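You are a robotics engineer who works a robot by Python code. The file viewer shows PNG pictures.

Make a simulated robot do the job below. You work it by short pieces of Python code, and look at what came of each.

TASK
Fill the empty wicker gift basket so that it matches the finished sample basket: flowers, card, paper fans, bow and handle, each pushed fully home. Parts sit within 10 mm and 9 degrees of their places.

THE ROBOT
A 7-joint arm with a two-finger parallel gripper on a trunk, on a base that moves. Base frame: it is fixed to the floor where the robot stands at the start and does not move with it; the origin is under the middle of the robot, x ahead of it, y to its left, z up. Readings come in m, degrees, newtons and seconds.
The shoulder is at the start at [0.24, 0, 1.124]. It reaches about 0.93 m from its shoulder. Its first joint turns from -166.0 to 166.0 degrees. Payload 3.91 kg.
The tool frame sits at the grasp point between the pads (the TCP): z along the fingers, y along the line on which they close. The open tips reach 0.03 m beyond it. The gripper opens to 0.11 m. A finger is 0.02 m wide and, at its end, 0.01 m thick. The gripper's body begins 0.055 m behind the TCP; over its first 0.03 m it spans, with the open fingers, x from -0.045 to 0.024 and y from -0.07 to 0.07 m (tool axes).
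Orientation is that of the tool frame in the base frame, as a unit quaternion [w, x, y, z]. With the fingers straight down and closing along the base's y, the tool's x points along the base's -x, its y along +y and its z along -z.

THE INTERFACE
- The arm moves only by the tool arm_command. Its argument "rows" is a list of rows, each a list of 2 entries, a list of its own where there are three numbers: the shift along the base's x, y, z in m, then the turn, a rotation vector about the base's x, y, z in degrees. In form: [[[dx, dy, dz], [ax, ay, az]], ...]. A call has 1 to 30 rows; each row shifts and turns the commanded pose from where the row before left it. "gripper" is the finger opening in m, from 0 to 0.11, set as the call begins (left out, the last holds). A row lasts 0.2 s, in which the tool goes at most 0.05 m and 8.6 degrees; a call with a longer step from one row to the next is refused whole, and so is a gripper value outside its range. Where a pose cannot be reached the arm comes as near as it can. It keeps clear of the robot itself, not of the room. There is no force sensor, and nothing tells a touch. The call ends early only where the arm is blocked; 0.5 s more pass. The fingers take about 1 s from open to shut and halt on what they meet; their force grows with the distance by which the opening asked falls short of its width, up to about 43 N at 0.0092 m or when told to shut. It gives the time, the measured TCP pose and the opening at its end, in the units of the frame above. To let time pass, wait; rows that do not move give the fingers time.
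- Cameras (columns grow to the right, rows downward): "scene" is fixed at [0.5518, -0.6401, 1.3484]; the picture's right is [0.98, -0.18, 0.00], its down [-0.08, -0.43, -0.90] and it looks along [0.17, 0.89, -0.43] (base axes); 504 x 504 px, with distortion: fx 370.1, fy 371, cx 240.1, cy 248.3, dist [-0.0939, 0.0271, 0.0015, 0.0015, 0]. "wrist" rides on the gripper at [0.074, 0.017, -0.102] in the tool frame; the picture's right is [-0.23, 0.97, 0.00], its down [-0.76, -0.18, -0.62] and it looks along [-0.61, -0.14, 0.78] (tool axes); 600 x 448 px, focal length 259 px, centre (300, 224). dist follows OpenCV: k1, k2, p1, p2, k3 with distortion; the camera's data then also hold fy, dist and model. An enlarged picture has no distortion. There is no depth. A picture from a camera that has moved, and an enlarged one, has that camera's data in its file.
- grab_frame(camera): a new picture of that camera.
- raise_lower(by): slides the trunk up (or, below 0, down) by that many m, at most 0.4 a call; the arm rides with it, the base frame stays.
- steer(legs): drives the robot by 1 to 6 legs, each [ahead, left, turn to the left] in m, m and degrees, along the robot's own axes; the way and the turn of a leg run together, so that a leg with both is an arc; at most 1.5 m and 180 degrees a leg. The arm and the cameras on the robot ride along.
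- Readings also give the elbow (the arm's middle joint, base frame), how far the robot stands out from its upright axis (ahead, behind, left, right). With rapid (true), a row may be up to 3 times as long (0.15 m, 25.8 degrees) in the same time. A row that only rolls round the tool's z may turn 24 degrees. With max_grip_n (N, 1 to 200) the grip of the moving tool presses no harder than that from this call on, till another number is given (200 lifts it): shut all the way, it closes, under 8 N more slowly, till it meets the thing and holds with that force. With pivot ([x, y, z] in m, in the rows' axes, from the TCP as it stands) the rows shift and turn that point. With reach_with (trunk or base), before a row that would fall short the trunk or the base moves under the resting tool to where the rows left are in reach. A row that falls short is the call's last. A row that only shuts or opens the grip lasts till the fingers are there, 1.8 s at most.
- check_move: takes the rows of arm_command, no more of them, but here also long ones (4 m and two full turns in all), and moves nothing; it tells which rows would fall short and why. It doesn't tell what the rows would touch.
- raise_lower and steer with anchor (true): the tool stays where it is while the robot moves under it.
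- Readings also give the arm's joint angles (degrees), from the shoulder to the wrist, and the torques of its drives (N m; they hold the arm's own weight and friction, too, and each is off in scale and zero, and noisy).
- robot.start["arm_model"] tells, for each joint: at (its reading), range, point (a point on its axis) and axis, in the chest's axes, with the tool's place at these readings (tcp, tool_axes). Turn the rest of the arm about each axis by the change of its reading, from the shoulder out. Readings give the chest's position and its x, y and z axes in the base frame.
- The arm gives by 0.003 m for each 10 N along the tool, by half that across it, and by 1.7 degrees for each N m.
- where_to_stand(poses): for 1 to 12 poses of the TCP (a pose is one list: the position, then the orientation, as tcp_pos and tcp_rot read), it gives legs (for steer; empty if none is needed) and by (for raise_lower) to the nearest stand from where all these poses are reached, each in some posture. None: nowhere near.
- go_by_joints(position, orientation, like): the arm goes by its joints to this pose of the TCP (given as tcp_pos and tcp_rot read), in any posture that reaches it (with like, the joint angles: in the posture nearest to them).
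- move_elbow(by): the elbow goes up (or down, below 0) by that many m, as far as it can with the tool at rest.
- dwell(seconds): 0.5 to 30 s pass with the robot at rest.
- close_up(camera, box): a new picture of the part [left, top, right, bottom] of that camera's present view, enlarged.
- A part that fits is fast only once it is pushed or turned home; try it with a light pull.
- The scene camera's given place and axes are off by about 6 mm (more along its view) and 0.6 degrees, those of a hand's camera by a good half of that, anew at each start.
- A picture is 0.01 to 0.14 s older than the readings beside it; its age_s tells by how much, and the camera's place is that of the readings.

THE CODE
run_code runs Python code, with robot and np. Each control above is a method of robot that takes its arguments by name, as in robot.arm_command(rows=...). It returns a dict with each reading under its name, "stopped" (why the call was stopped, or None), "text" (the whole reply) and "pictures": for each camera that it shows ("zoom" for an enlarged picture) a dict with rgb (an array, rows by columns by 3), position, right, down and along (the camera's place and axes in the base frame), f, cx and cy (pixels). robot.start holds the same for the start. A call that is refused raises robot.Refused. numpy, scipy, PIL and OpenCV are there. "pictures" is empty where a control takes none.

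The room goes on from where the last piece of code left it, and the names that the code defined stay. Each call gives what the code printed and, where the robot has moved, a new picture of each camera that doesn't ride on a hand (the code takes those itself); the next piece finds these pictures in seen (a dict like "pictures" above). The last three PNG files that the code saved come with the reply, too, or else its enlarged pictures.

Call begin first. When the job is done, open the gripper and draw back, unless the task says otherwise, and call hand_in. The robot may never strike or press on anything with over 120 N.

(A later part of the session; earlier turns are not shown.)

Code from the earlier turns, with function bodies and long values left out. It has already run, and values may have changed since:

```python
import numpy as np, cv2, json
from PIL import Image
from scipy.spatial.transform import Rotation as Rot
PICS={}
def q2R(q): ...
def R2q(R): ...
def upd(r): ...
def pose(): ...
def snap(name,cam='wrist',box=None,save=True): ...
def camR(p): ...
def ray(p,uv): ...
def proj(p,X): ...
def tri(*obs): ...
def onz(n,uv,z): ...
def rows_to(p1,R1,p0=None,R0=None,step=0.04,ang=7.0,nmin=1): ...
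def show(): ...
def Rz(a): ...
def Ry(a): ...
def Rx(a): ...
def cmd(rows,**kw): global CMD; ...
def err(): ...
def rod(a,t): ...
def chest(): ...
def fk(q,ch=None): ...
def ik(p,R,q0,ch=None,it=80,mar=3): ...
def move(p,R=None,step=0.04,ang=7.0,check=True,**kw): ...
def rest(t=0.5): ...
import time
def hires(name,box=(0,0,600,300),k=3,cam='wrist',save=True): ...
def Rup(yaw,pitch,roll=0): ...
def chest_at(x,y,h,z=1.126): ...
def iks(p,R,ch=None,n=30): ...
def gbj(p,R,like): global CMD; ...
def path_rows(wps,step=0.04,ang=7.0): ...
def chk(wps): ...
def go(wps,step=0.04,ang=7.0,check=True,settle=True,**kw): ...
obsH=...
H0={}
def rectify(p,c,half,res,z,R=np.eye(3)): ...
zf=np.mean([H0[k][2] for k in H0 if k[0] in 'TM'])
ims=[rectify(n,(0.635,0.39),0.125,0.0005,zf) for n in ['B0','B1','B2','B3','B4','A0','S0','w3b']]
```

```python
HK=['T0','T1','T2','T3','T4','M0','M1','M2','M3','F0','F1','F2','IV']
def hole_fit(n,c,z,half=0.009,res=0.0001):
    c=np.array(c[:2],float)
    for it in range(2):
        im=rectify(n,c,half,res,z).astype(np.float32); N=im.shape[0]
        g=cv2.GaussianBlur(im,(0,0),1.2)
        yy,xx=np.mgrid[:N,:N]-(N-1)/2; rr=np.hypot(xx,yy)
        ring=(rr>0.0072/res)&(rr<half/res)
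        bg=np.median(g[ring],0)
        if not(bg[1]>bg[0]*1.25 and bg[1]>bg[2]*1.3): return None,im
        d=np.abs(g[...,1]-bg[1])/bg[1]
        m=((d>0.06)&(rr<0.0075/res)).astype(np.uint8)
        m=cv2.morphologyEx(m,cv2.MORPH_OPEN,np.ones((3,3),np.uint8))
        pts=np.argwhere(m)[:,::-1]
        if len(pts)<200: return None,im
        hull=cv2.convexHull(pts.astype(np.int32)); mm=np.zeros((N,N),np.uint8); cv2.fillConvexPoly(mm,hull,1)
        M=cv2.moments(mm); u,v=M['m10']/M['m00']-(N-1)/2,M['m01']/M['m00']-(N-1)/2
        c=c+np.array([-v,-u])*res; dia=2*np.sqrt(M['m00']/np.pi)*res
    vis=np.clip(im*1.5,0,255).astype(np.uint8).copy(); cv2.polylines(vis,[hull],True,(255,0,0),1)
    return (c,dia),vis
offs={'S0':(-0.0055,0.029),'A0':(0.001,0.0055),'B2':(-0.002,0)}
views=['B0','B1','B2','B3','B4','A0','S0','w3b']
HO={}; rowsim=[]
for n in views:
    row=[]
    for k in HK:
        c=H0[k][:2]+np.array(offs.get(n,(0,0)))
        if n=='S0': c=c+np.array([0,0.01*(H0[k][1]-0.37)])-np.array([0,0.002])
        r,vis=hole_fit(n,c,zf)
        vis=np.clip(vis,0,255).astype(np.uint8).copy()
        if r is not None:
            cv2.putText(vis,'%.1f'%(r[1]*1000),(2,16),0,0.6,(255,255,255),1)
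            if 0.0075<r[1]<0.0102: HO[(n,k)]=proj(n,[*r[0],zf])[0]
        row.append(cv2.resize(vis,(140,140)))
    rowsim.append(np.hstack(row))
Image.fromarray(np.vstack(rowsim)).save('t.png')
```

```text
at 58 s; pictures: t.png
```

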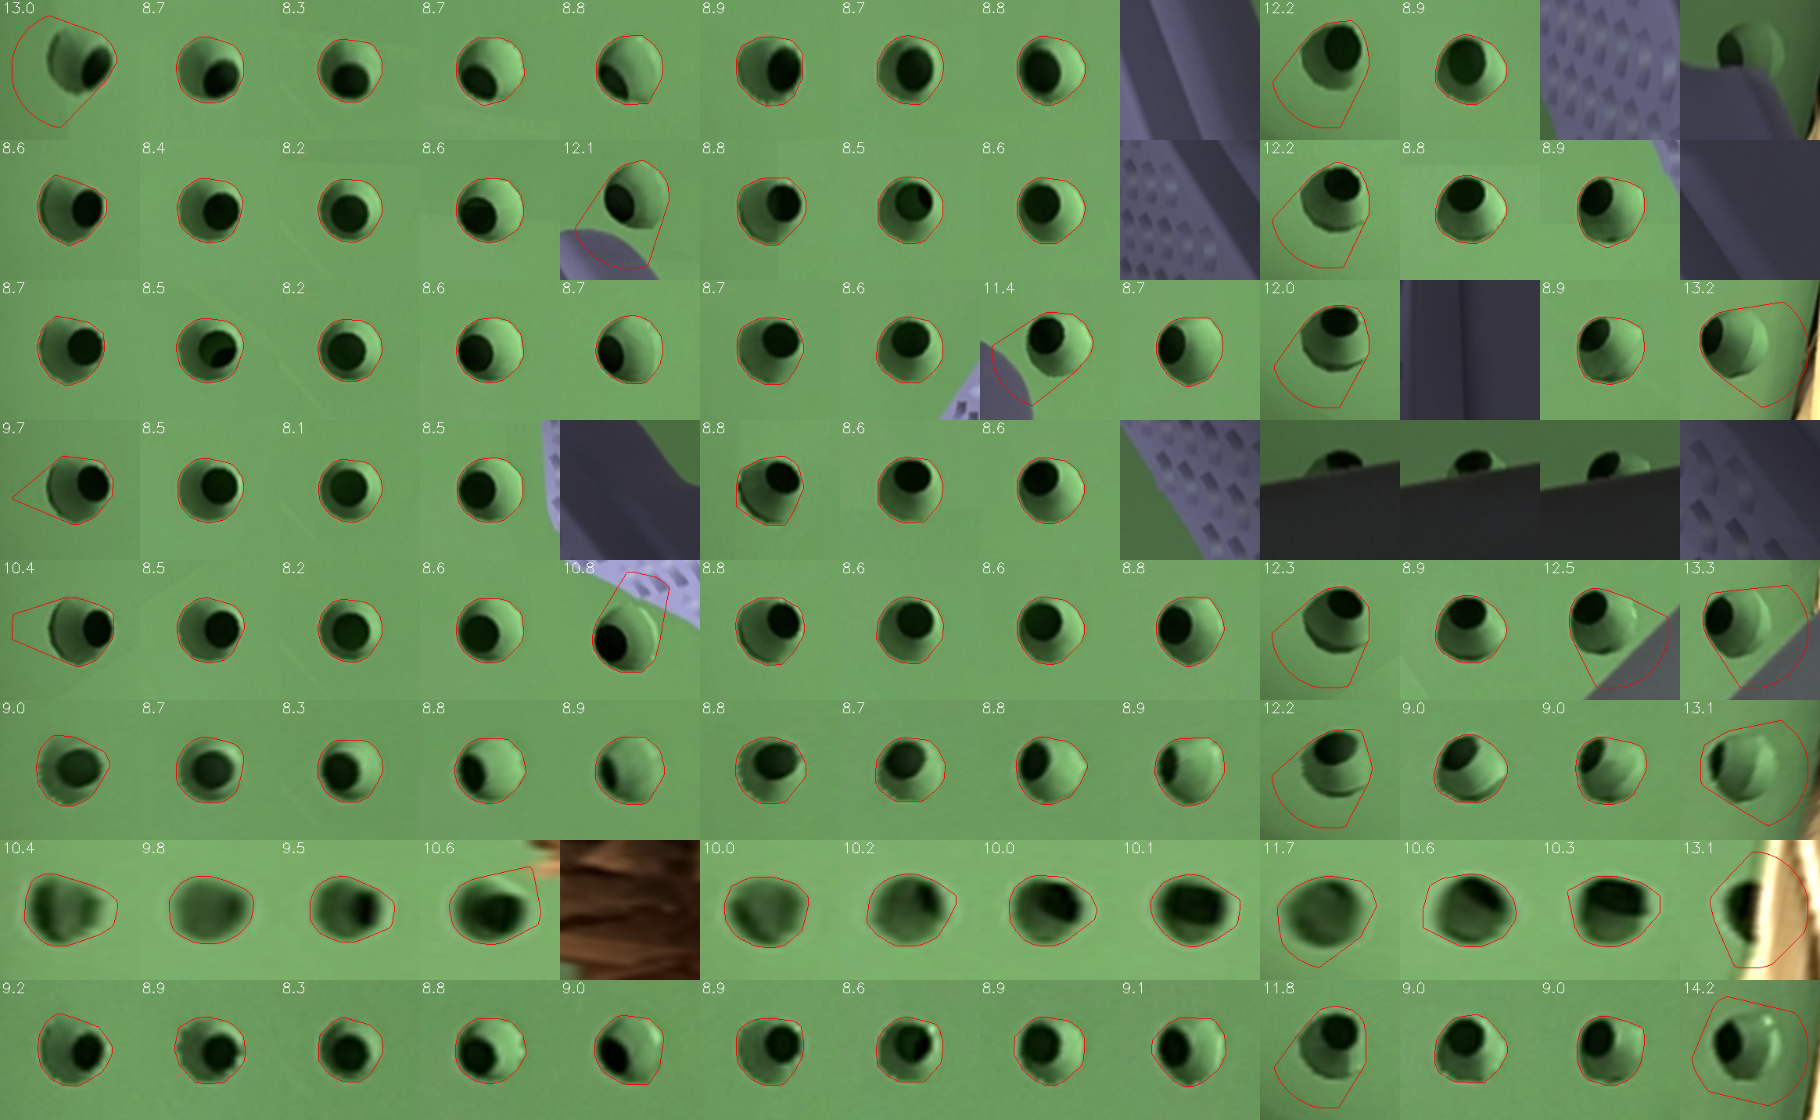

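```python
def hole_fit(n,c,z,half=0.008,res=0.0001):
    c=np.array(c[:2],float)
    for it in range(3):
        im=rectify(n,c,half,res,z).astype(np.float32); N=im.shape[0]
        g=cv2.GaussianBlur(im,(0,0),1.2)
        yy,xx=np.mgrid[:N,:N]-(N-1)/2; rr=np.hypot(xx,yy)
        r0=0.0068 if it==0 else 0.0058
        ring=(rr>r0/res)&(rr<(r0+0.001)/res)
        isg=(g[...,1]>g[...,0]*1.2)&(g[...,1]>g[...,2]*1.25)
        if isg[ring].mean()<0.97: return None,im
        A=np.stack([np.ones_like(xx),xx,yy,xx*xx-yy*yy,xx*yy],-1); co=np.linalg.lstsq(A[ring],g[...,1][ring],rcond=None)[0]; bg=A@co
        d=np.abs(g[...,1]-bg)/bg
        m=((d>0.065)&(rr<r0/res)).astype(np.uint8)
        m=cv2.morphologyEx(m,cv2.MORPH_OPEN,np.ones((3,3),np.uint8))
        pts=np.argwhere(m)[:,::-1]
        if len(pts)<200: return None,im
        hull=cv2.convexHull(pts.astype(np.int32)); mm=np.zeros((N,N),np.uint8); cv2.fillConvexPoly(mm,hull,1)
        M=cv2.moments(mm); u,v=M['m10']/M['m00']-(N-1)/2,M['m01']/M['m00']-(N-1)/2
        c=c+np.array([-v,-u])*res; dia=2*np.sqrt(M['m00']/np.pi)*res
    vis=np.clip(im*1.5,0,255).astype(np.uint8).copy(); cv2.polylines(vis,[hull],True,(255,0,0),1)
    return (c,dia),vis
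HO={}
for n in views:
    s=''
    for k in HK:
        c=H0[k][:2]+np.array(offs.get(n,(0,0)))
        if n=='S0': c=c+np.array([0,0.01*(H0[k][1]-0.37)])-np.array([0,0.002])
        r,vis=hole_fit(n,c,zf)
        if r is not None and 0.0075<r[1]<(0.0103 if n=='S0' else 0.0094): HO[(n,k)]=proj(n,[*r[0],zf])[0]; s+=' %s:%.1f'%(k,r[1]*1000)
    print(n,s)
SH={'C2':dict(Ga=(428,803),Iv=(604,772),Gb=(792,738),Ba=(444,654),Sa=(594,623),Wa=(457,543),Pa=(587,514),Y=(724,484),Wb=(868,452),Pb=(465,457)),
'C1':dict(Ba=(505,787),Sb=(938,714),Wa=(490,640),Pa=(619,615),Y=(754,589),Wb=(896,561),Pb=(476,510)),
'C3':dict(Iv=(665,671),Gb=(851,589),PC=(1032,512),Sa=(614,548),Bb=(768,484),Sb=(921,421),Wa=(439,519),Y=(712,408),Wb=(842,355),Pb=(430,447)),
'C0':dict(Ba=(842,699),Bb=(1003,489),Sb=(1070,403),Wa=(691,623),Pb=(571,561),Gb=(1190,549)),
'S1':dict(Ga=(99,490),Ba=(233,463),Sa=(274,531),Bb=(321,610),Sb=(376,703),PC=(212,748),Y=(463,576),Wb=(528,662))}
SK=['Ga','Iv','Gb','PC','Ba','Sa','Bb','Sb','Wa','Pa','Y','Wb','Pb']
for k in SK:
    o=[(n,SH[n][k]) for n in SH if k in SH[n] and n!='S1']
    if len(o)>1: print(k,*tri(*o))
# SIFT
sift=cv2.SIFT_create(contrastThreshold=0.012)
def grip_mask(p):
    # hand's own pixels in wrist pictures (open fingers)
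    h,w=p['rgb'].shape[:2]; m=np.full((h,w),255,np.uint8)
    if p['cam']!='wrist': return m
    k=p['f']/258.9
    for poly in ([(0,400),(85,345),(108,285),(132,277),(165,218),(196,185),(214,186),(228,215),(205,277),(430,238),(394,184),(394,145),(416,142),(455,168),(497,224),(520,224),(540,248),(545,300),(600,370),(600,448),(0,448)],):
        pts=(np.array(poly)-[300,224])*k+[p['cx'],p['cy']]; cv2.fillPoly(m,[pts.astype(np.int32)],0)
    return m
FE={}
for n in ['A0','A1','A2','A3','A4','B0','B1','B2','B3','B4','C0','C1','C2','C3','S0','S1']:
    p=PICS[n]; kp,de=sift.detectAndCompute(cv2.cvtColor(p['rgb'],cv2.COLOR_RGB2GRAY),grip_mask(p))
    de=np.sqrt(de/de.sum(1,keepdims=True)); FE[n]=(np.array([k.pt for k in kp])-0.25,de.astype(np.float32),np.array([k.size for k in kp]))
MT=[]; ns=list(FE)
bf=cv2.BFMatcher()
for i,a in enumerate(ns):
    s=''
    for b in ns[i+1:]:
        ms=bf.knnMatch(FE[a][1],FE[b][1],k=2); c=0
        for m,m2 in ms:
            if m.distance<0.75*m2.distance and FE[a][2][m.queryIdx]<14:
                ua,ub=FE[a][0][m.queryIdx],FE[b][0][m.trainIdx]
                if a[0]=='S': continue
                X,e=tri((a,ua),(b,ub))
                if e.max()<(0.008 if b[0]=='S' else 0.003) and 0.3<X[0]<1.2 and -0.2<X[1]<1 and 0.75<X[2]<1.2: MT.append((a,ua,b,ub)); c+=1
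        if c: s+=' %s:%d'%(b,c)
    print(a,s)
```

```text
B0  T0:8.7 T1:8.6 T2:8.2 T3:8.7 T4:8.8 M0:8.9 M1:8.7 M2:8.7 F0:8.8 F1:8.9
B1  T0:8.5 T1:8.4 T2:8.2 T3:8.6 M0:8.6 M1:8.5 M2:8.6 F0:8.9 F1:8.8 F2:8.8
B2  T0:8.5 T1:8.5 T2:8.2 T3:8.5 T4:8.7 M0:8.7 M3:8.7 F0:8.9 F2:8.8 IV:9.0
B3  T0:8.6 T1:8.4 T2:8.1 T3:8.5 M0:8.5 M1:8.5 M2:8.6
B4  T0:8.6 T1:8.5 T2:8.2 T3:8.6 M0:8.7 M1:8.6 M2:8.6 M3:8.7 F0:8.8 F1:8.8
A0  T0:8.8 T1:8.6 T2:8.3 T3:8.7 T4:8.8 M0:8.8 M1:8.7 M2:8.8 M3:8.9 F0:9.1 F1:9.0 F2:9.0 IV:9.1
S0  T0:9.8 T1:9.8 T2:9.5 T3:9.7 M0:10.0 M1:10.0 M2:9.6 M3:9.9 F0:10.2 F1:10.2 F2:9.9
w3b  T0:8.9 T1:8.9 T2:8.2 T3:8.9 T4:8.9 M0:8.8 M1:8.6 M2:8.8 M3:9.0 F0:9.0 F1:9.0 F2:8.9 IV:9.4
Iv [0.5852 0.0391 0.8296] [0.0002 0.0002]
Gb [ 0.5946 -0.0354  0.8344] [0.0014 0.0002 0.0012]
Ba [0.6505 0.1277 0.834 ] [0.0013 0.0005 0.0013]
Sa [0.669  0.0543 0.8308] [0.0003 0.0003]
Bb [ 0.6762 -0.0195  0.8349] [0.0001 0.0001]
Sb [ 0.6906 -0.094   0.8344] [0.0011 0.0003 0.0009]
Wa [0.7338 0.1428 0.8337] [0.0017 0.0009 0.0003 0.0016]
Pa [0.7468 0.0685 0.8359] [0.0008 0.0008]
Y [ 0.7606 -0.0051  0.8347] [0.001  0.001  0.0006]
Wb [ 0.7742 -0.0788  0.8349] [0.0009 0.001  0.0005]
Pb [0.8158 0.158  0.8348] [0.0019 0.0011 0.0009 0.0012]
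A0  A1:40 A2:12 A3:12 B0:4 B1:10 B2:5 B3:9 B4:6 C0:1 C1:3 C3:2 S0:2
A1  A2:31 A3:13 A4:1 B0:8 B1:6 B2:8 B3:2 B4:4 C1:5 C2:2 S0:7
A2  A3:30 A4:9 B0:3 B2:1 C2:1 S0:2
A3  A4:3 B0:2 B1:1 B2:1 B4:2 C0:2 C1:3 C2:2 S0:5
A4  B0:7 B1:38 B2:9 B3:1 B4:5 C0:3 S0:16 S1:3
B0  B1:14 B2:12 B3:4 B4:16 C0:2 C1:2 C2:8 S0:3 S1:2
B1  B2:47 B3:41 B4:66 C0:7 C1:5 C2:1 S0:3 S1:3
B2  B3:43 B4:31 C0:1 C1:4 S0:2 S1:2
B3  B4:43 C0:1 C1:7 C2:1
B4  C0:3 C1:6 S1:3
C0  C1:2 C2:4 C3:4 S0:3 S1:2
C1  C2:13 C3:2 S0:8 S1:3
C2  C3:70 S0:8 S1:7
C3  S0:1 S1:2
S0 
S1
at 58 s; pictures: none, as the robot has not moved
```

```python
from scipy.optimize import least_squares
from scipy.sparse import lil_matrix
from scipy.ndimage import map_coordinates
def greenness(rgb):
    rgb=rgb.astype(np.float32); return (rgb[...,1]-np.maximum(rgb[...,0],rgb[...,2]))/(rgb[...,1]+12)
def stem_pts(n,A,B,search=0.006,dia=0.004,step=0.004,thr=0.13,fn=greenness):
    p=PICS[n] if isinstance(n,str) else n
    A=np.array(A);B=np.array(B); L=np.linalg.norm(B-A); out=[]
    H,W=p['rgb'].shape[:2]
    for t in np.linspace(0,1,max(3,int(L/step))):
        X=A+t*(B-A); dep=(X-p['position'])@p['along']
        if dep<0.03: continue
        u0,u1,ua,ub=proj(p,[X,X+(B-A)/L*0.001,X,X])
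        d=(u1-u0)/np.linalg.norm(u1-u0); nn=np.array([-d[1],d[0]])
        v=X-p['position']; side=np.cross(v,B-A); side/=np.linalg.norm(side)
        sc=abs((proj(p,X+side*0.001)[0]-u0)@nn)/0.001
        s=np.arange(-(search+dia)*sc,(search+dia)*sc,0.25)
        P=u0+s[:,None,None]*nn+np.array([-1.5,0,1.5])[None,:,None]*d
        if P.min()<1 or P[...,0].max()>W-2 or P[...,1].max()>H-2: continue
        col=np.stack([map_coordinates(p['rgb'][...,c],[P[...,1],P[...,0]],order=1,output=np.float32).mean(1) for c in range(3)],-1)
        g=fn(col); m=g>thr
        ed=np.diff(np.r_[0,m.astype(int),0]); st=np.where(ed==1)[0]; en=np.where(ed==-1)[0]
        best=None
        for a,b in zip(st,en):
            if a<10 or b>len(s)-10: continue
            w=(b-a)*0.25/sc
            if 0.6*dia<w<1.4*dia:
                # refine the edges by colour gradient
                gr=np.linalg.norm(np.gradient(col,axis=0),axis=1)
                def edge(i):
                    j=np.arange(i-7,i+8); w_=gr[j]**2; return (s[j]*w_).sum()/w_.sum()
                e0,e1=edge(a),edge(b-1); c=(e0+e1)/2
                if best is None or abs(c)<abs(best[0]): best=(c,(e1-e0)/sc)
        if best is not None: out.append([*(u0+best[0]*nn),best[1],t])
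    return np.array(out).reshape(-1,4)
def robust_line(P,tol=0.8):
    if len(P)<4: return None
    best=None
    for i in range(len(P)):
        for j in range(i+2,len(P)):
            d=P[j,:2]-P[i,:2]; d/=np.linalg.norm(d); r=np.abs((P[:,:2]-P[i,:2])@[-d[1],d[0]]); m=r<tol
            if best is None or m.sum()>best.sum(): best=m
    return P[best] if best.sum()>=4 else None
ST0={k:np.mean([onz(n,SH[n][k],0.834) for n in SH if k in SH[n] and n!='S1'],0) for k in SK}
top={k:(0.87 if i<4 else 0.945 if i<8 else 0.99) for i,k in enumerate(SK)}; top['Iv']=0.852
LO={}
for n in ['C0','C1','C2','C3','S1']:
    s=''
    for k in SK:
        A=ST0[k].copy()
        if n=='S1': A=A+np.array([-0.003,0,-0.007])
        P=robust_line(stem_pts(n,A+[0,0,0.005],[A[0],A[1],top[k]]))
        if P is not None: LO[(n,k)]=P; s+=' %s:%d/%.1f'%(k,len(P),np.median(P[:,2])*1000)
    print(n,s)
def draw(n,pts=(),lines=(),col=(255,0,0),crop=None,scale=1):
    p=PICS[n] if isinstance(n,str) else n
    im=p['rgb']
    if crop is None: crop=(0,0,im.shape[1],im.shape[0])
    im=cv2.resize(im[crop[1]:crop[3],crop[0]:crop[2]],None,fx=scale,fy=scale,interpolation=cv2.INTER_CUBIC).copy()
    f=lambda u:tuple(int(round(v*16)) for v in ((np.array(u[:2])-crop[:2]+0.5)*scale-0.5))
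    for u in pts: cv2.circle(im,f(u),24,col,-1,cv2.LINE_AA,4)
    for a,b in lines: cv2.line(im,f(a),f(b),col,1,cv2.LINE_AA,4)
    return im
def save(im,name='t.png'): Image.fromarray(im).save(name)
save(draw('S1',[u for (n,k),P in LO.items() if n=='S1' for u in P]),'t.png')
save(draw('C2',[u for (n,k),P in LO.items() if n=='C2' for u in P]),'t2.png')
```

```text
C0  Ba:17/3.8 Sa:4/4.1 Bb:15/3.7 Sb:14/4.1 Wa:31/3.9 Pa:30/3.8 Y:36/4.2 Wb:25/4.2 Pb:36/3.7
C1  Sb:14/3.8 Wa:22/3.4 Pa:27/3.5 Y:32/3.7 Pb:29/3.5
C2  Ga:6/3.6 Gb:5/3.9 Ba:19/3.5 Sa:23/3.9 Bb:19/3.9 Sb:9/4.1 Wa:27/3.7 Pa:24/3.6 Y:22/4.0 Wb:34/4.1 Pb:32/3.7
C3  Gb:7/4.0 PC:6/4.0 Ba:17/4.0 Sa:23/4.0 Bb:16/4.0 Sb:23/4.1 Wa:24/3.7 Pa:25/5.1 Y:29/3.8 Wb:33/4.1 Pb:29/3.8
S1  PC:5/3.9 Ba:12/3.9 Sa:13/3.9 Bb:14/3.9 Sb:22/3.8 Wa:27/3.8 Pa:29/3.9 Y:31/3.8 Wb:33/3.7 Pb:5/3.9
at 58 s; pictures: t.png, t2.png
```

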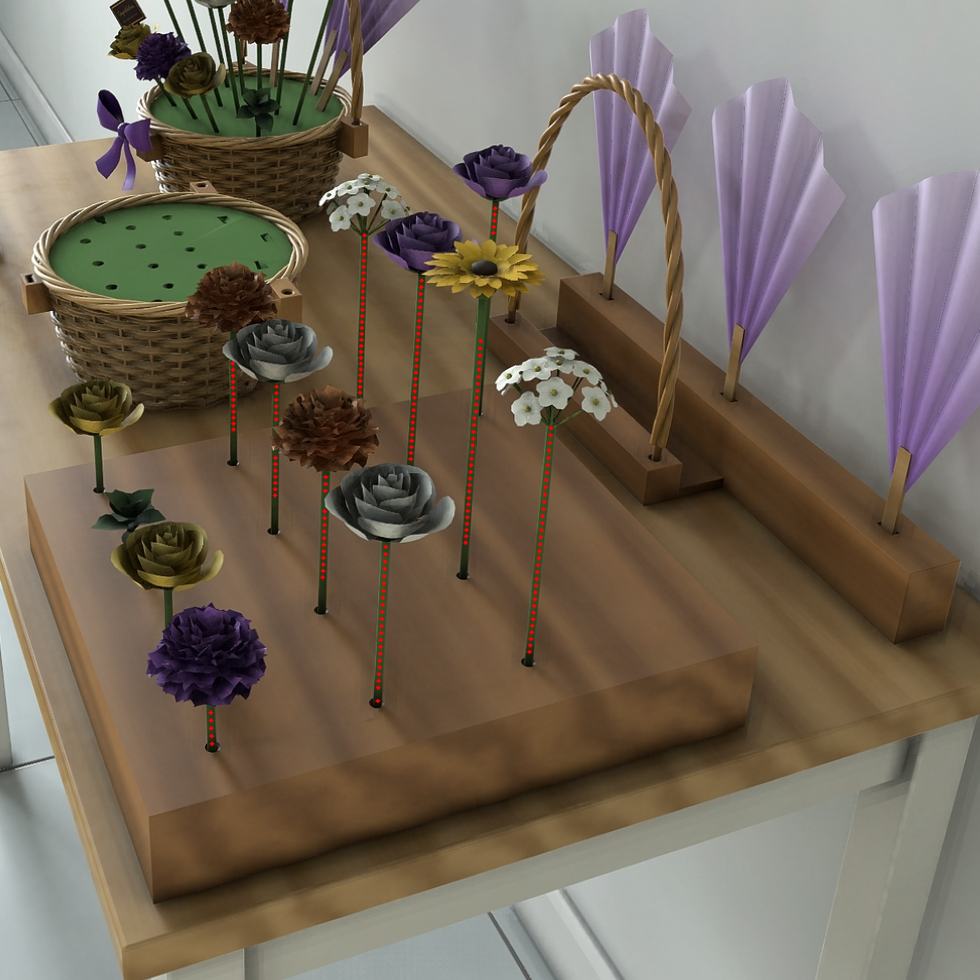

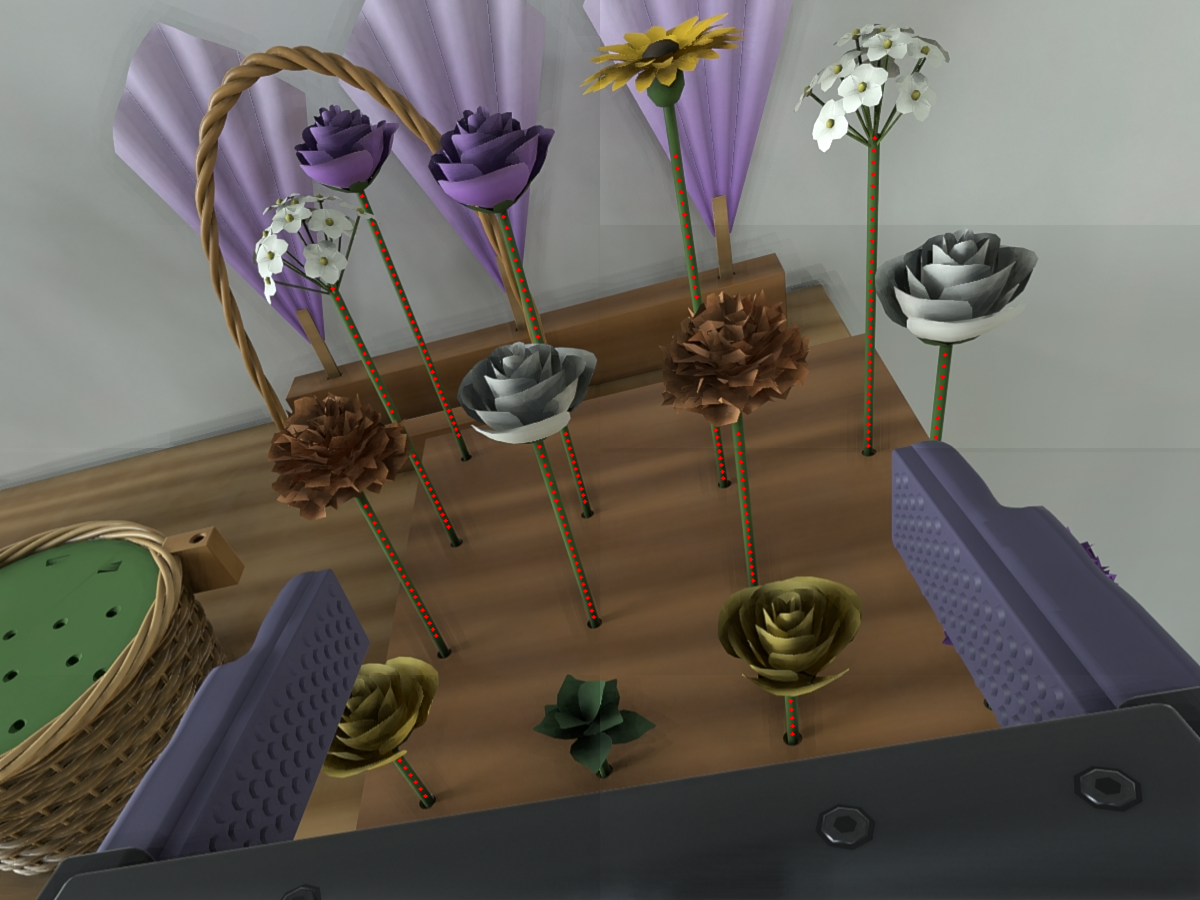

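```python
for n,p in PICS.items():
    if 'raw' not in p: p['raw']=(np.array(p['position']),Rot.from_matrix(camR(p)).as_matrix())
PICS['w3b']['cx']-=0.5; PICS['w3b']['cy']-=0.5
LO.pop(('C3','Pa'),None)
VW=['A0','A1','A2','A3','A4','B0','B1','B2','B3','B4','C0','C1','C2','C3','w3b']
def corr(raw,d):
    return raw[0]+raw[1]@d[:3], raw[1]@Rot.from_rotvec(d[3:]).as_matrix()
PO={}  # manual point tracks
for k in SK:
    o=[(n,SH[n][k]) for n in SH if k in SH[n]]
    if len(o)>1: PO['h'+k]=o
PO['blkBR']=[('C0',(780,303)),('C2',(863,334)),('C3',(808,275)),('S1',(757,646))]
PO['fbBR']=[('C1',(800,170)),('C2',(777,254)),('S1',(960,561))]
PO['HL']=obsH['HL']+[('A0',(471,290)),('S0',(496,553))]
PO['HR']=obsH['HR']+[('A0',(157,379)),('S0',(623,714)),('C0',(479,780))]
PK=list(PO)
def unpack(x):
    i=0
    def take(n):
        nonlocal i; i+=n; return x[i-n:i]
    return dict(he=take(6),sc=take(6),pv=take(6*len(VW)).reshape(-1,6),hz=take(1),h=take(26).reshape(-1,2),st=take(52).reshape(-1,4),po=take(3*len(PK)).reshape(-1,3))
def cams(u):
    C={}
    for i,n in enumerate(VW):
        p=PICS[n]; o,R=corr(p['raw'],u['he']); d=u['pv'][i]; dR=Rot.from_rotvec(d[3:]).as_matrix(); t=p['tcp'][0]
        C[n]=(t+dR@(o-t)+d[:3],dR@R)
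    for n in ['S0','S1']: C[n]=corr(PICS[n]['raw'],u['sc'])
    return C
def nrm(n,uv):
    p=PICS[n]; uv=np.atleast_2d(uv); return np.c_[(uv[:,0]-p['cx'])/p['f'],(uv[:,1]-p['cy'])/p['f'],np.ones(len(uv))]
MG={}
for a,ua,b,ub in MT: MG.setdefault((a,b),[]).append([*ua,*ub])
MG={k:(nrm(k[0],np.array(v)[:,:2]),nrm(k[1],np.array(v)[:,2:])) for k,v in MG.items()}
def resid(x,parts=False):
    u=unpack(x); C=cams(u); out={}
    def pr(n,X):
        c=(X-C[n][0])@C[n][1]; p=PICS[n]; return np.array([p['f']*c[0]/c[2]+p['cx'],p['f']*c[1]/c[2]+p['cy']])
    out['hole']=np.concatenate([(pr(n,np.r_[u['h'][HK.index(k)],u['hz']])-uv)/0.5 for (n,k),uv in HO.items()])
    r=[]
    for (n,k),P in LO.items():
        s=u['st'][SK.index(k)]; A=np.array([s[0],s[1],0.834]); d=np.array([s[2],s[3],1]); N=np.cross(A-C[n][0],d)@C[n][1]
        r.append(nrm(n,P[:,:2])@N/np.hypot(N[0],N[1])*PICS[n]['f']/0.3/np.sqrt(max(1,len(P)/4)))
    out['line']=np.concatenate(r)
    out['po']=np.concatenate([(pr(n,u['po'][i])-uv)/1.5 for i,k in enumerate(PK) for n,uv in PO[k]])
    r=[]
    for (a,b),(xa,xb) in MG.items():
        t=C[b][0]-C[a][0]; da=xa@C[a][1].T; db=xb@C[b][1].T
        na=np.cross(t,da); nb=np.cross(t,db); e=(na*db).sum(1)
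        la=na@C[b][1]/PICS[b]['f']; lb=nb@C[a][1]/PICS[a]['f']
        r.append(e/np.sqrt((la[:,:2]**2).sum(1)+(lb[:,:2]**2).sum(1))/0.6)
    out['sift']=np.concatenate(r)
    out['prior']=np.r_[(u['pv']/np.array([4e-4]*3+[np.radians(0.1)]*3)).ravel(),u['he']/np.array([4e-3]*3+[0.008]*3),u['sc']/np.array([1e-2]*3+[0.015]*3),u['st'][:,2:].ravel()/0.05]
    if parts: return out
    rb=lambda r:np.sign(r)*np.sqrt(4*np.log1p(r*r/4))
    return np.r_[rb(out['hole']),rb(out['line']),rb(out['po']),rb(out['sift']),out['prior']]
x0=np.r_[np.zeros(12+6*len(VW)),zf,np.array([H0[k][:2] for k in HK]).ravel(),np.array([[*ST0[k][:2],0,0] for k in SK]).ravel(),np.array([tri(*[o for o in PO[k] if o[0][0]!='S'])[0] if len([o for o in PO[k] if o[0][0]!='S'])>1 else ST0[k[1:]] for k in PK]).ravel()]
t=time.time()
def lin(x):
    o=resid(x,True); return np.r_[o['hole'],o['line'],o['po'],o['prior']]
s=least_squares(lin,x0,x_scale=0.001,max_nfev=8); s=least_squares(resid,s.x,x_scale=0.001,max_nfev=25); print(time.time()-t)
XB=s.x; u=unpack(XB)
for k,v in resid(XB,True).items(): print(k,len(v),np.median(np.abs(v)),np.sqrt(np.mean(v**2)))
cov=np.linalg.inv(s.jac.T@s.jac); sd=unpack(np.sqrt(np.diag(cov)))
sc6=np.array([1e3]*3+[57.3]*3)
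print('he',u['he']*sc6,sd['he']*sc6); print('sc',u['sc']*sc6,sd['sc']*sc6)
for n,d in zip(VW,u['pv']): print(n,(d*sc6).round(2))
print(u['hz'],sd['hz']); print(u['h'],sd['h'][0]); print(u['st']); print(dict(zip(PK,u['po'])))
```

```text
127.45825743675232
hole 168 0.20400074253109324 0.32996096551916027
line 950 0.15407063339300323 0.27486103048564314
po 118 0.2852995782199059 0.46213465433701717
sift 854 0.9321656603892096 11.08884129717543
prior 128 0.41661017847559473 0.7703043166534013
Traceback (most recent call last):
  File "code22", line 64, in <module>
    cov=np.linalg.inv(s.jac.T@s.jac); sd=unpack(np.sqrt(np.diag(cov)))
numpy.linalg.LinAlgError: Singular matrix
at 58 s; pictures: none, as the robot has not moved
```

```python
cov=np.linalg.inv(s.jac.T@s.jac+np.eye(len(XB))*1.0); sd=unpack(np.sqrt(np.diag(cov)))
sc6=np.array([1e3]*3+[57.3]*3)
print('he',u['he']*sc6,sd['he']*sc6); print('sc',u['sc']*sc6,sd['sc']*sc6)
for n,d in zip(VW,u['pv']): print(n,(d*sc6).round(2))
print(u['hz'],sd['hz']); print(u['h'],sd['h'][0]); print(u['st']); 
for k,v in zip(PK,u['po']): print(k,v)
for n in VW:
    p=PICS[n]; t,R=p['tcp']; print(n,R.T@(p['raw'][0]-t),Rot.from_matrix(R.T@p['raw'][1]).as_rotvec(degrees=True))
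```

```text
he [-1.5897  1.185  -6.3815 -0.1277 -0.0321 -0.0252] [0.2279 0.2733 0.3547 0.0435 0.035  0.0383]
sc [-2.1083 -4.9284 -4.1524 -0.651   0.5119 -0.57  ] [0.814  0.8469 0.9655 0.0428 0.042  0.0568]
A0 [ 0.53 -0.17 -0.13  0.05 -0.01 -0.05]
A1 [-0.56  0.13  0.29  0.01  0.1   0.03]
A2 [ 0.69  0.01 -0.25 -0.07  0.1   0.02]
A3 [-0.16 -0.35  0.5   0.09  0.03  0.06]
A4 [-0.69  0.17 -0.36 -0.02 -0.04  0.08]
B0 [-0.06 -0.35 -0.24 -0.1  -0.02  0.  ]
B1 [-0.42 -0.63 -0.48 -0.05 -0.11 -0.03]
B2 [ 0.63 -0.09 -0.04 -0.04 -0.1   0.04]
B3 [-0.23  0.79  0.8   0.    0.11 -0.11]
B4 [ 0.63  0.26 -0.05  0.03 -0.07  0.04]
C0 [-0.24 -0.1   0.51 -0.02 -0.21  0.05]
C1 [ 0.65 -0.19 -0.37 -0.05  0.06 -0.05]
C2 [-0.38  0.77 -0.28  0.02  0.04  0.07]
C3 [-0.4  -0.6   0.18  0.05 -0.04  0.01]
w3b [ 0.02  0.35 -0.09  0.13 -0.    0.04]
[0.8695] [0.0003]
[[0.6376 0.4342]
 [0.6434 0.4029]
 [0.649  0.3724]
 [0.6546 0.342 ]
 [0.6604 0.3107]
 [0.6078 0.4194]
 [0.6127 0.384 ]
 [0.6191 0.3487]
 [0.6271 0.314 ]
 [0.5716 0.4002]
 [0.5789 0.3595]
 [0.5864 0.319 ]
 [0.6164 0.2897]] [0.0002 0.0002]
[[-5968.0181 -5830.685      0.009     -0.0092]
 [    0.5672     0.041      0.        -0.    ]
 [    0.5917    -0.0349    -0.0011    -0.0072]
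 [    0.6053    -0.1098    -0.0103    -0.0075]
 [    0.6486     0.1296     0.0085    -0.0059]
 [    0.6623     0.0549     0.0115    -0.006 ]
 [    0.676     -0.0196     0.0092    -0.008 ]
 [    0.6898    -0.0944     0.0097    -0.0057]
 [    0.732      0.1458     0.0038     0.0111]
 [    0.746      0.0703     0.0113    -0.0063]
 [    0.7594    -0.0035     0.0085     0.0122]
 [    0.7734    -0.0782     0.0046     0.0111]
 [    0.8161     0.1606     0.0099    -0.007 ]]
hGa [0.5641 0.1145 0.8351]
hIv [0.578  0.04   0.8348]
hGb [ 0.5918 -0.0345  0.8355]
hPC [ 0.6053 -0.1095  0.8353]
hBa [0.6479 0.1301 0.835 ]
hSa [0.6621 0.0555 0.8354]
hBb [ 0.6754 -0.0188  0.8359]
hSb [ 0.689  -0.0941  0.8359]
hWa [0.7318 0.1456 0.8351]
hPa [0.7451 0.0706 0.8356]
hY [ 0.7591 -0.0039  0.8356]
hWb [ 0.7728 -0.0784  0.8358]
hPb [0.8147 0.161  0.836 ]
blkBR [ 0.8961 -0.0869  0.8352]
fbBR [ 1.0471 -0.0353  0.8302]
HL [0.6709 0.4812 0.8748]
HR [0.7081 0.2786 0.875 ]
A0 [ 0.0745  0.0179 -0.1018] [-27.3667 -34.4116  98.8333]
A1 [ 0.0749  0.0161 -0.1011] [-27.4305 -34.5237  98.8137]
A2 [ 0.0737  0.0167 -0.1024] [-27.4011 -34.6793  98.7736]
A3 [ 0.0735  0.0164 -0.1033] [-27.2665 -34.5323  98.5657]
A4 [ 0.0744  0.0161 -0.101 ] [-27.3429 -34.4635  98.8796]
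B0 [ 0.0746  0.0163 -0.103 ] [-27.4108 -34.5321  98.7619]
B1 [ 0.0735  0.0158 -0.1014] [-27.2382 -34.5888  98.7149]
B2 [ 0.0729  0.0166 -0.1012] [-27.4425 -34.6464  98.7514]
B3 [ 0.0731  0.0172 -0.0998] [-27.4114 -34.4583  98.6429]
B4 [ 0.0741  0.0151 -0.1004] [-27.479  -34.5728  98.6497]
C0 [ 0.0739  0.0155 -0.1019] [-27.4227 -34.4662  98.6778]
C1 [ 0.0732  0.0159 -0.103 ] [-27.3531 -34.517   98.7351]
C2 [ 0.0735  0.0163 -0.1027] [-27.3347 -34.4606  98.8134]
C3 [ 0.0731  0.0159 -0.1023] [-27.3417 -34.5257  98.6892]
w3b [ 0.0748  0.0167 -0.1006] [-27.2757 -34.7275  98.8588]
at 58 s; pictures: none, as the robot has not moved
```

```python
CAL=dict(he=u['he'].copy(),sc=u['sc'].copy())
def setcam(p,o,R):
    p['position']=o; p['right'],p['down'],p['along']=R.T
for n,(o,R) in cams(u).items(): setcam(PICS[n],o,R)
HOLE={k:np.r_[u['h'][i],u['hz']] for i,k in enumerate(HK)}
STK={k:(np.r_[u['st'][i,:2],0.834],np.r_[u['st'][i,2:],1]) for i,k in enumerate(SK)}
PTS=dict(zip(PK,u['po']))
STK['Ga']=(np.r_[PTS['hGa'][:2],0.834],np.array([0.008,-0.007,1])); STK['Iv']=(np.r_[PTS['hIv'][:2],0.834],np.array([0.0,0.0,1]))
# mean nominal mount
mo=np.mean([PICS[n]['tcp'][1].T@(PICS[n]['raw'][0]-PICS[n]['tcp'][0]) for n in VW],0)
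mR=Rot.from_matrix([PICS[n]['tcp'][1].T@PICS[n]['raw'][1] for n in VW]).mean().as_matrix()
print(mo,mR.T)
HE=corr((mo,mR),CAL['he']); print(HE)
ptool=dict(PICS['A1']); setcam(ptool,*HE)
print(proj(ptool,[[sx*0.01,sy*0.05515,0.03] for sy in(1,-1) for sx in (1,-1)]))
for uv,sy in [((1193,450),1),((1193,543),1),((632,570),-1),((669,643),-1)]:
    o,d=ray(ptool,uv); print(o+d*(sy*0.05515-o[1])/d[1])
for i in range(4):
    r=rest(); g=robot.grab_frame(camera='wrist'); print(r['time_s'],r['tcp_pos'],r['tcp_rot'],r['joint angles'],g['pictures']['wrist']['position'],g['pictures']['wrist']['along'],g.get('tcp_pos'))
print(g['text'])
```

```text
[ 0.0739  0.0163 -0.1017] [[-0.2272  0.9738  0.0005]
 [-0.7618 -0.1774 -0.623 ]
 [-0.6066 -0.1419  0.7822]]
(array([ 0.0772,  0.0154, -0.1075]), array([[-0.2272, -0.7606, -0.6082],
       [ 0.9738, -0.1767, -0.1429],
       [ 0.0012, -0.6247,  0.7808]]))
[[1194.3547  443.7177]
 [1193.9859  538.0123]
 [ 637.8851  562.022 ]
 [ 677.2638  639.1546]]
[0.0084 0.0551 0.0308]
[-0.0115  0.0551  0.0307]
[ 0.0104 -0.0552  0.0262]
[-0.0079 -0.0552  0.0259]
58.1 [0.4818, -0.0019, 1.0977] [0.045, 0.791, -0.056, 0.608] [-6.1, 112.0, 98.0, 121.5, -33.4, -96.7, 69.3] [ 0.3986 -0.0052  1.1956] [ 0.6135  0.05   -0.7882] None
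58.6 [0.4819, -0.0019, 1.0977] [0.045, 0.791, -0.056, 0.608] [-6.1, 112.0, 98.0, 121.5, -33.4, -96.7, 69.3] [ 0.3986 -0.0053  1.1956] [ 0.6134  0.05   -0.7882] None
59.1 [0.4819, -0.0019, 1.0977] [0.045, 0.791, -0.056, 0.608] [-6.1, 112.0, 98.0, 121.5, -33.4, -96.7, 69.3] [ 0.3986 -0.0053  1.1956] [ 0.6134  0.05   -0.7882] None
59.7 [0.4818, -0.0019, 1.0977] [0.045, 0.791, -0.056, 0.608] [-6.1, 112.0, 98.0, 121.5, -33.4, -96.7, 69.3] [ 0.3986 -0.0053  1.1956] [ 0.6134  0.05   -0.7882] None
taken
at 60 s; pictures: scene
```

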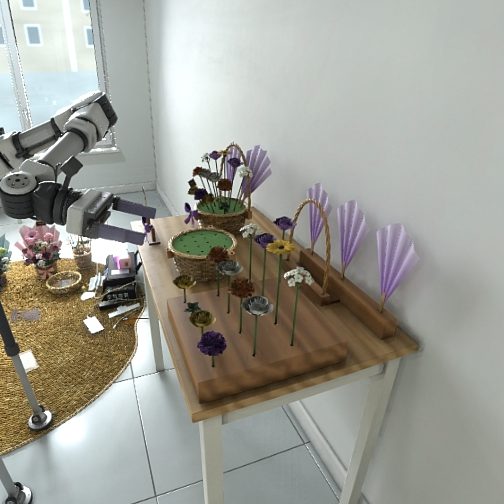

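```python
sHL,e=tri(('A0',(1036,405)),('A2',(533,607)),('A3',(561,606))); print(sHL,e)
sHR,e=tri(('A4',(872,460)),('B1',(121,27)),('S0',(725,459))); print(sHR,e)
HL,HR=PTS['HL'],PTS['HR']
yawB=np.degrees(np.arctan2(*(HL-HR)[[1,0]]))-90; yawS=np.degrees(np.arctan2(*(sHL-sHR)[[1,0]]))-90
print(yawB,yawS,np.linalg.norm(HL-HR),np.linalg.norm(sHL-sHR))
oB=(HL+HR)/2; oS=(sHL+sHR)/2; oB[2]=oS[2]=HOLE['T2'][2]
def B2S(X): return (np.array(X)-oB)@Rz(yawS-yawB).T+oS
def S2B(X): return (np.array(X)-oS)@Rz(yawB-yawS).T+oB
for k in HK: print(k,(Rz(-yawB)@(HOLE[k]-oB))*1000)
stop={'T0':dict(A2=(422,433),A4=(334,214),S0=(480,165),A3=(526,422),A1=(752,546)),
'T1':dict(A2=(547,312),A3=(598,278),A4=(420,150),S0=(526,152),A1=(849,472)),
'T2':dict(A2=(686,172),A3=(677,137),A4=(547,54),S0=(579,135),A1=(968,388)),
'T3':dict(A2=(832,170),A3=(759,135),A4=(740,111),S0=(638,197),A1=(1101,371)),
'T4':dict(A2=(943,170),A3=(820,130),A4=(929,172),S0=(696,255),A1=(1218,363)),
'M0':dict(A4=(360,368),S0=(434,255),A3=(718,530),A2=(632,582)),
'M1':dict(A4=(462,360),S0=(473,272),A2=(736,480),A3=(787,382)),
'M2':dict(A4=(613,377),S0=(522,289),A2=(866,390),A3=(830,378),A1=(1081,575)),
'M3':dict(A4=(762,425),S0=(580,343),A2=(973,335),A3=(880,295),A1=(1187,535)),
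'F0':dict(S0=(430,397),A4=(432,540),A3=(828,570),A2=(757,645)),
'F1':dict(S0=(440,362),A4=(516,535),A1=(1071,700),A0=(738,263)),
'F2':dict(S0=(494,418),A4=(658,545),A1=(1188,655),A0=(680,328)),
'IV':dict(S0=(579,440),A4=(797,527),B1=(108,172)),}
def fitdir(base,obs):
    Ns=[]
    for n,uv in obs.items():
        o,d=ray(n,uv); N=np.cross(base-o,d); Ns.append(N/np.linalg.norm(N))
    Ns=np.array(Ns); d=np.linalg.svd(Ns)[2][-1]; d*=np.sign(d[2]); return d,np.degrees(Ns@d)
DS={}
for k in HK:
    d,e=fitdir(B2S(HOLE[k]),stop[k]); DS[k]=d; dl=Rz(-yawS)@d
    print(k,'fwd %.1f left %.1f tilt %.1f'%(np.degrees(np.arctan2(dl[0],dl[2])),np.degrees(np.arctan2(dl[1],dl[2])),np.degrees(np.arccos(dl[2]))),e.round(1))
for i,n in enumerate(['A4','A3','S0']):
    save(draw(n,[proj(n,B2S(HOLE[k]))[0] for k in HK],[proj(n,[B2S(HOLE[k]),B2S(HOLE[k])+DS[k]*dict(T=.18,M=.13,F=.07,I=.05)[k[0]]]) for k in HK]),'t%d.png'%i)
```

```text
[0.7491 0.7929 0.8754] [0.0003 0.0005 0.0002]
[0.8258 0.6001 0.8768] [0.0011 0.0006 0.0005]
10.400412695184357 21.689336881045932 0.20602771970251546 0.20751015402333586
T0 [-41.3073  62.842    0.    ]
T1 [-41.1954  30.9916   0.    ]
T2 [-41.1947  -0.0058   0.    ]
T3 [-41.1526 -30.9783   0.    ]
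T4 [-41.1485 -62.8293   0.    ]
M0 [-73.2074  53.5939   0.    ]
M1 [-74.8616  17.9555   0.    ]
M2 [-74.9283 -17.9762   0.    ]
M3 [-73.3104 -53.5174   0.    ]
F0 [-112.336   41.285    0.   ]
F1 [-112.4686   -0.0363    0.    ]
F2 [-112.3938  -41.2721    0.    ]
IV [-88.195  -75.5534   0.    ]
T0 fwd -0.2 left 23.3 tilt 23.3 [ 0.   0.1  0.1  0.1 -0.2]
T1 fwd -0.1 left 11.7 tilt 11.7 [ 0.1  0.   0.3 -0.1 -0.3]
T2 fwd 0.2 left -0.0 tilt 0.2 [ 0.1  0.   0.1 -0.  -0.2]
T3 fwd 0.6 left -11.8 tilt 11.8 [-0.  -0.   0.  -0.1  0. ]
T4 fwd 0.9 left -23.6 tilt 23.6 [ 0.1 -0.2  0.2 -0.2 -0. ]
M0 fwd -12.7 left 19.3 tilt 22.6 [ 0.5 -0.3  0.2 -0.3]
M1 fwd -12.9 left 6.6 tilt 14.4 [ 0.1 -0.1 -0.   0. ]
M2 fwd -12.1 left -7.4 tilt 14.0 [-0.3  0.2 -0.3  0.   0.5]
M3 fwd -11.4 left -20.1 tilt 22.7 [ 0.2 -0.1 -0.2  0.1 -0. ]
F0 fwd -25.4 left 13.1 tilt 27.8 [-1.6  1.5 -0.2  0. ]
F1 fwd -25.1 left -1.8 tilt 25.1 [-2.   0.3 -1.  -1.1]
F2 fwd -24.5 left -18.4 tilt 29.4 [ 0.   0.4 -0.5  0.8]
IV fwd -13.8 left -28.3 tilt 30.7 [ 0.1  2.5 -2.6]
at 60 s; pictures: t0.png, t1.png, t2.png
```

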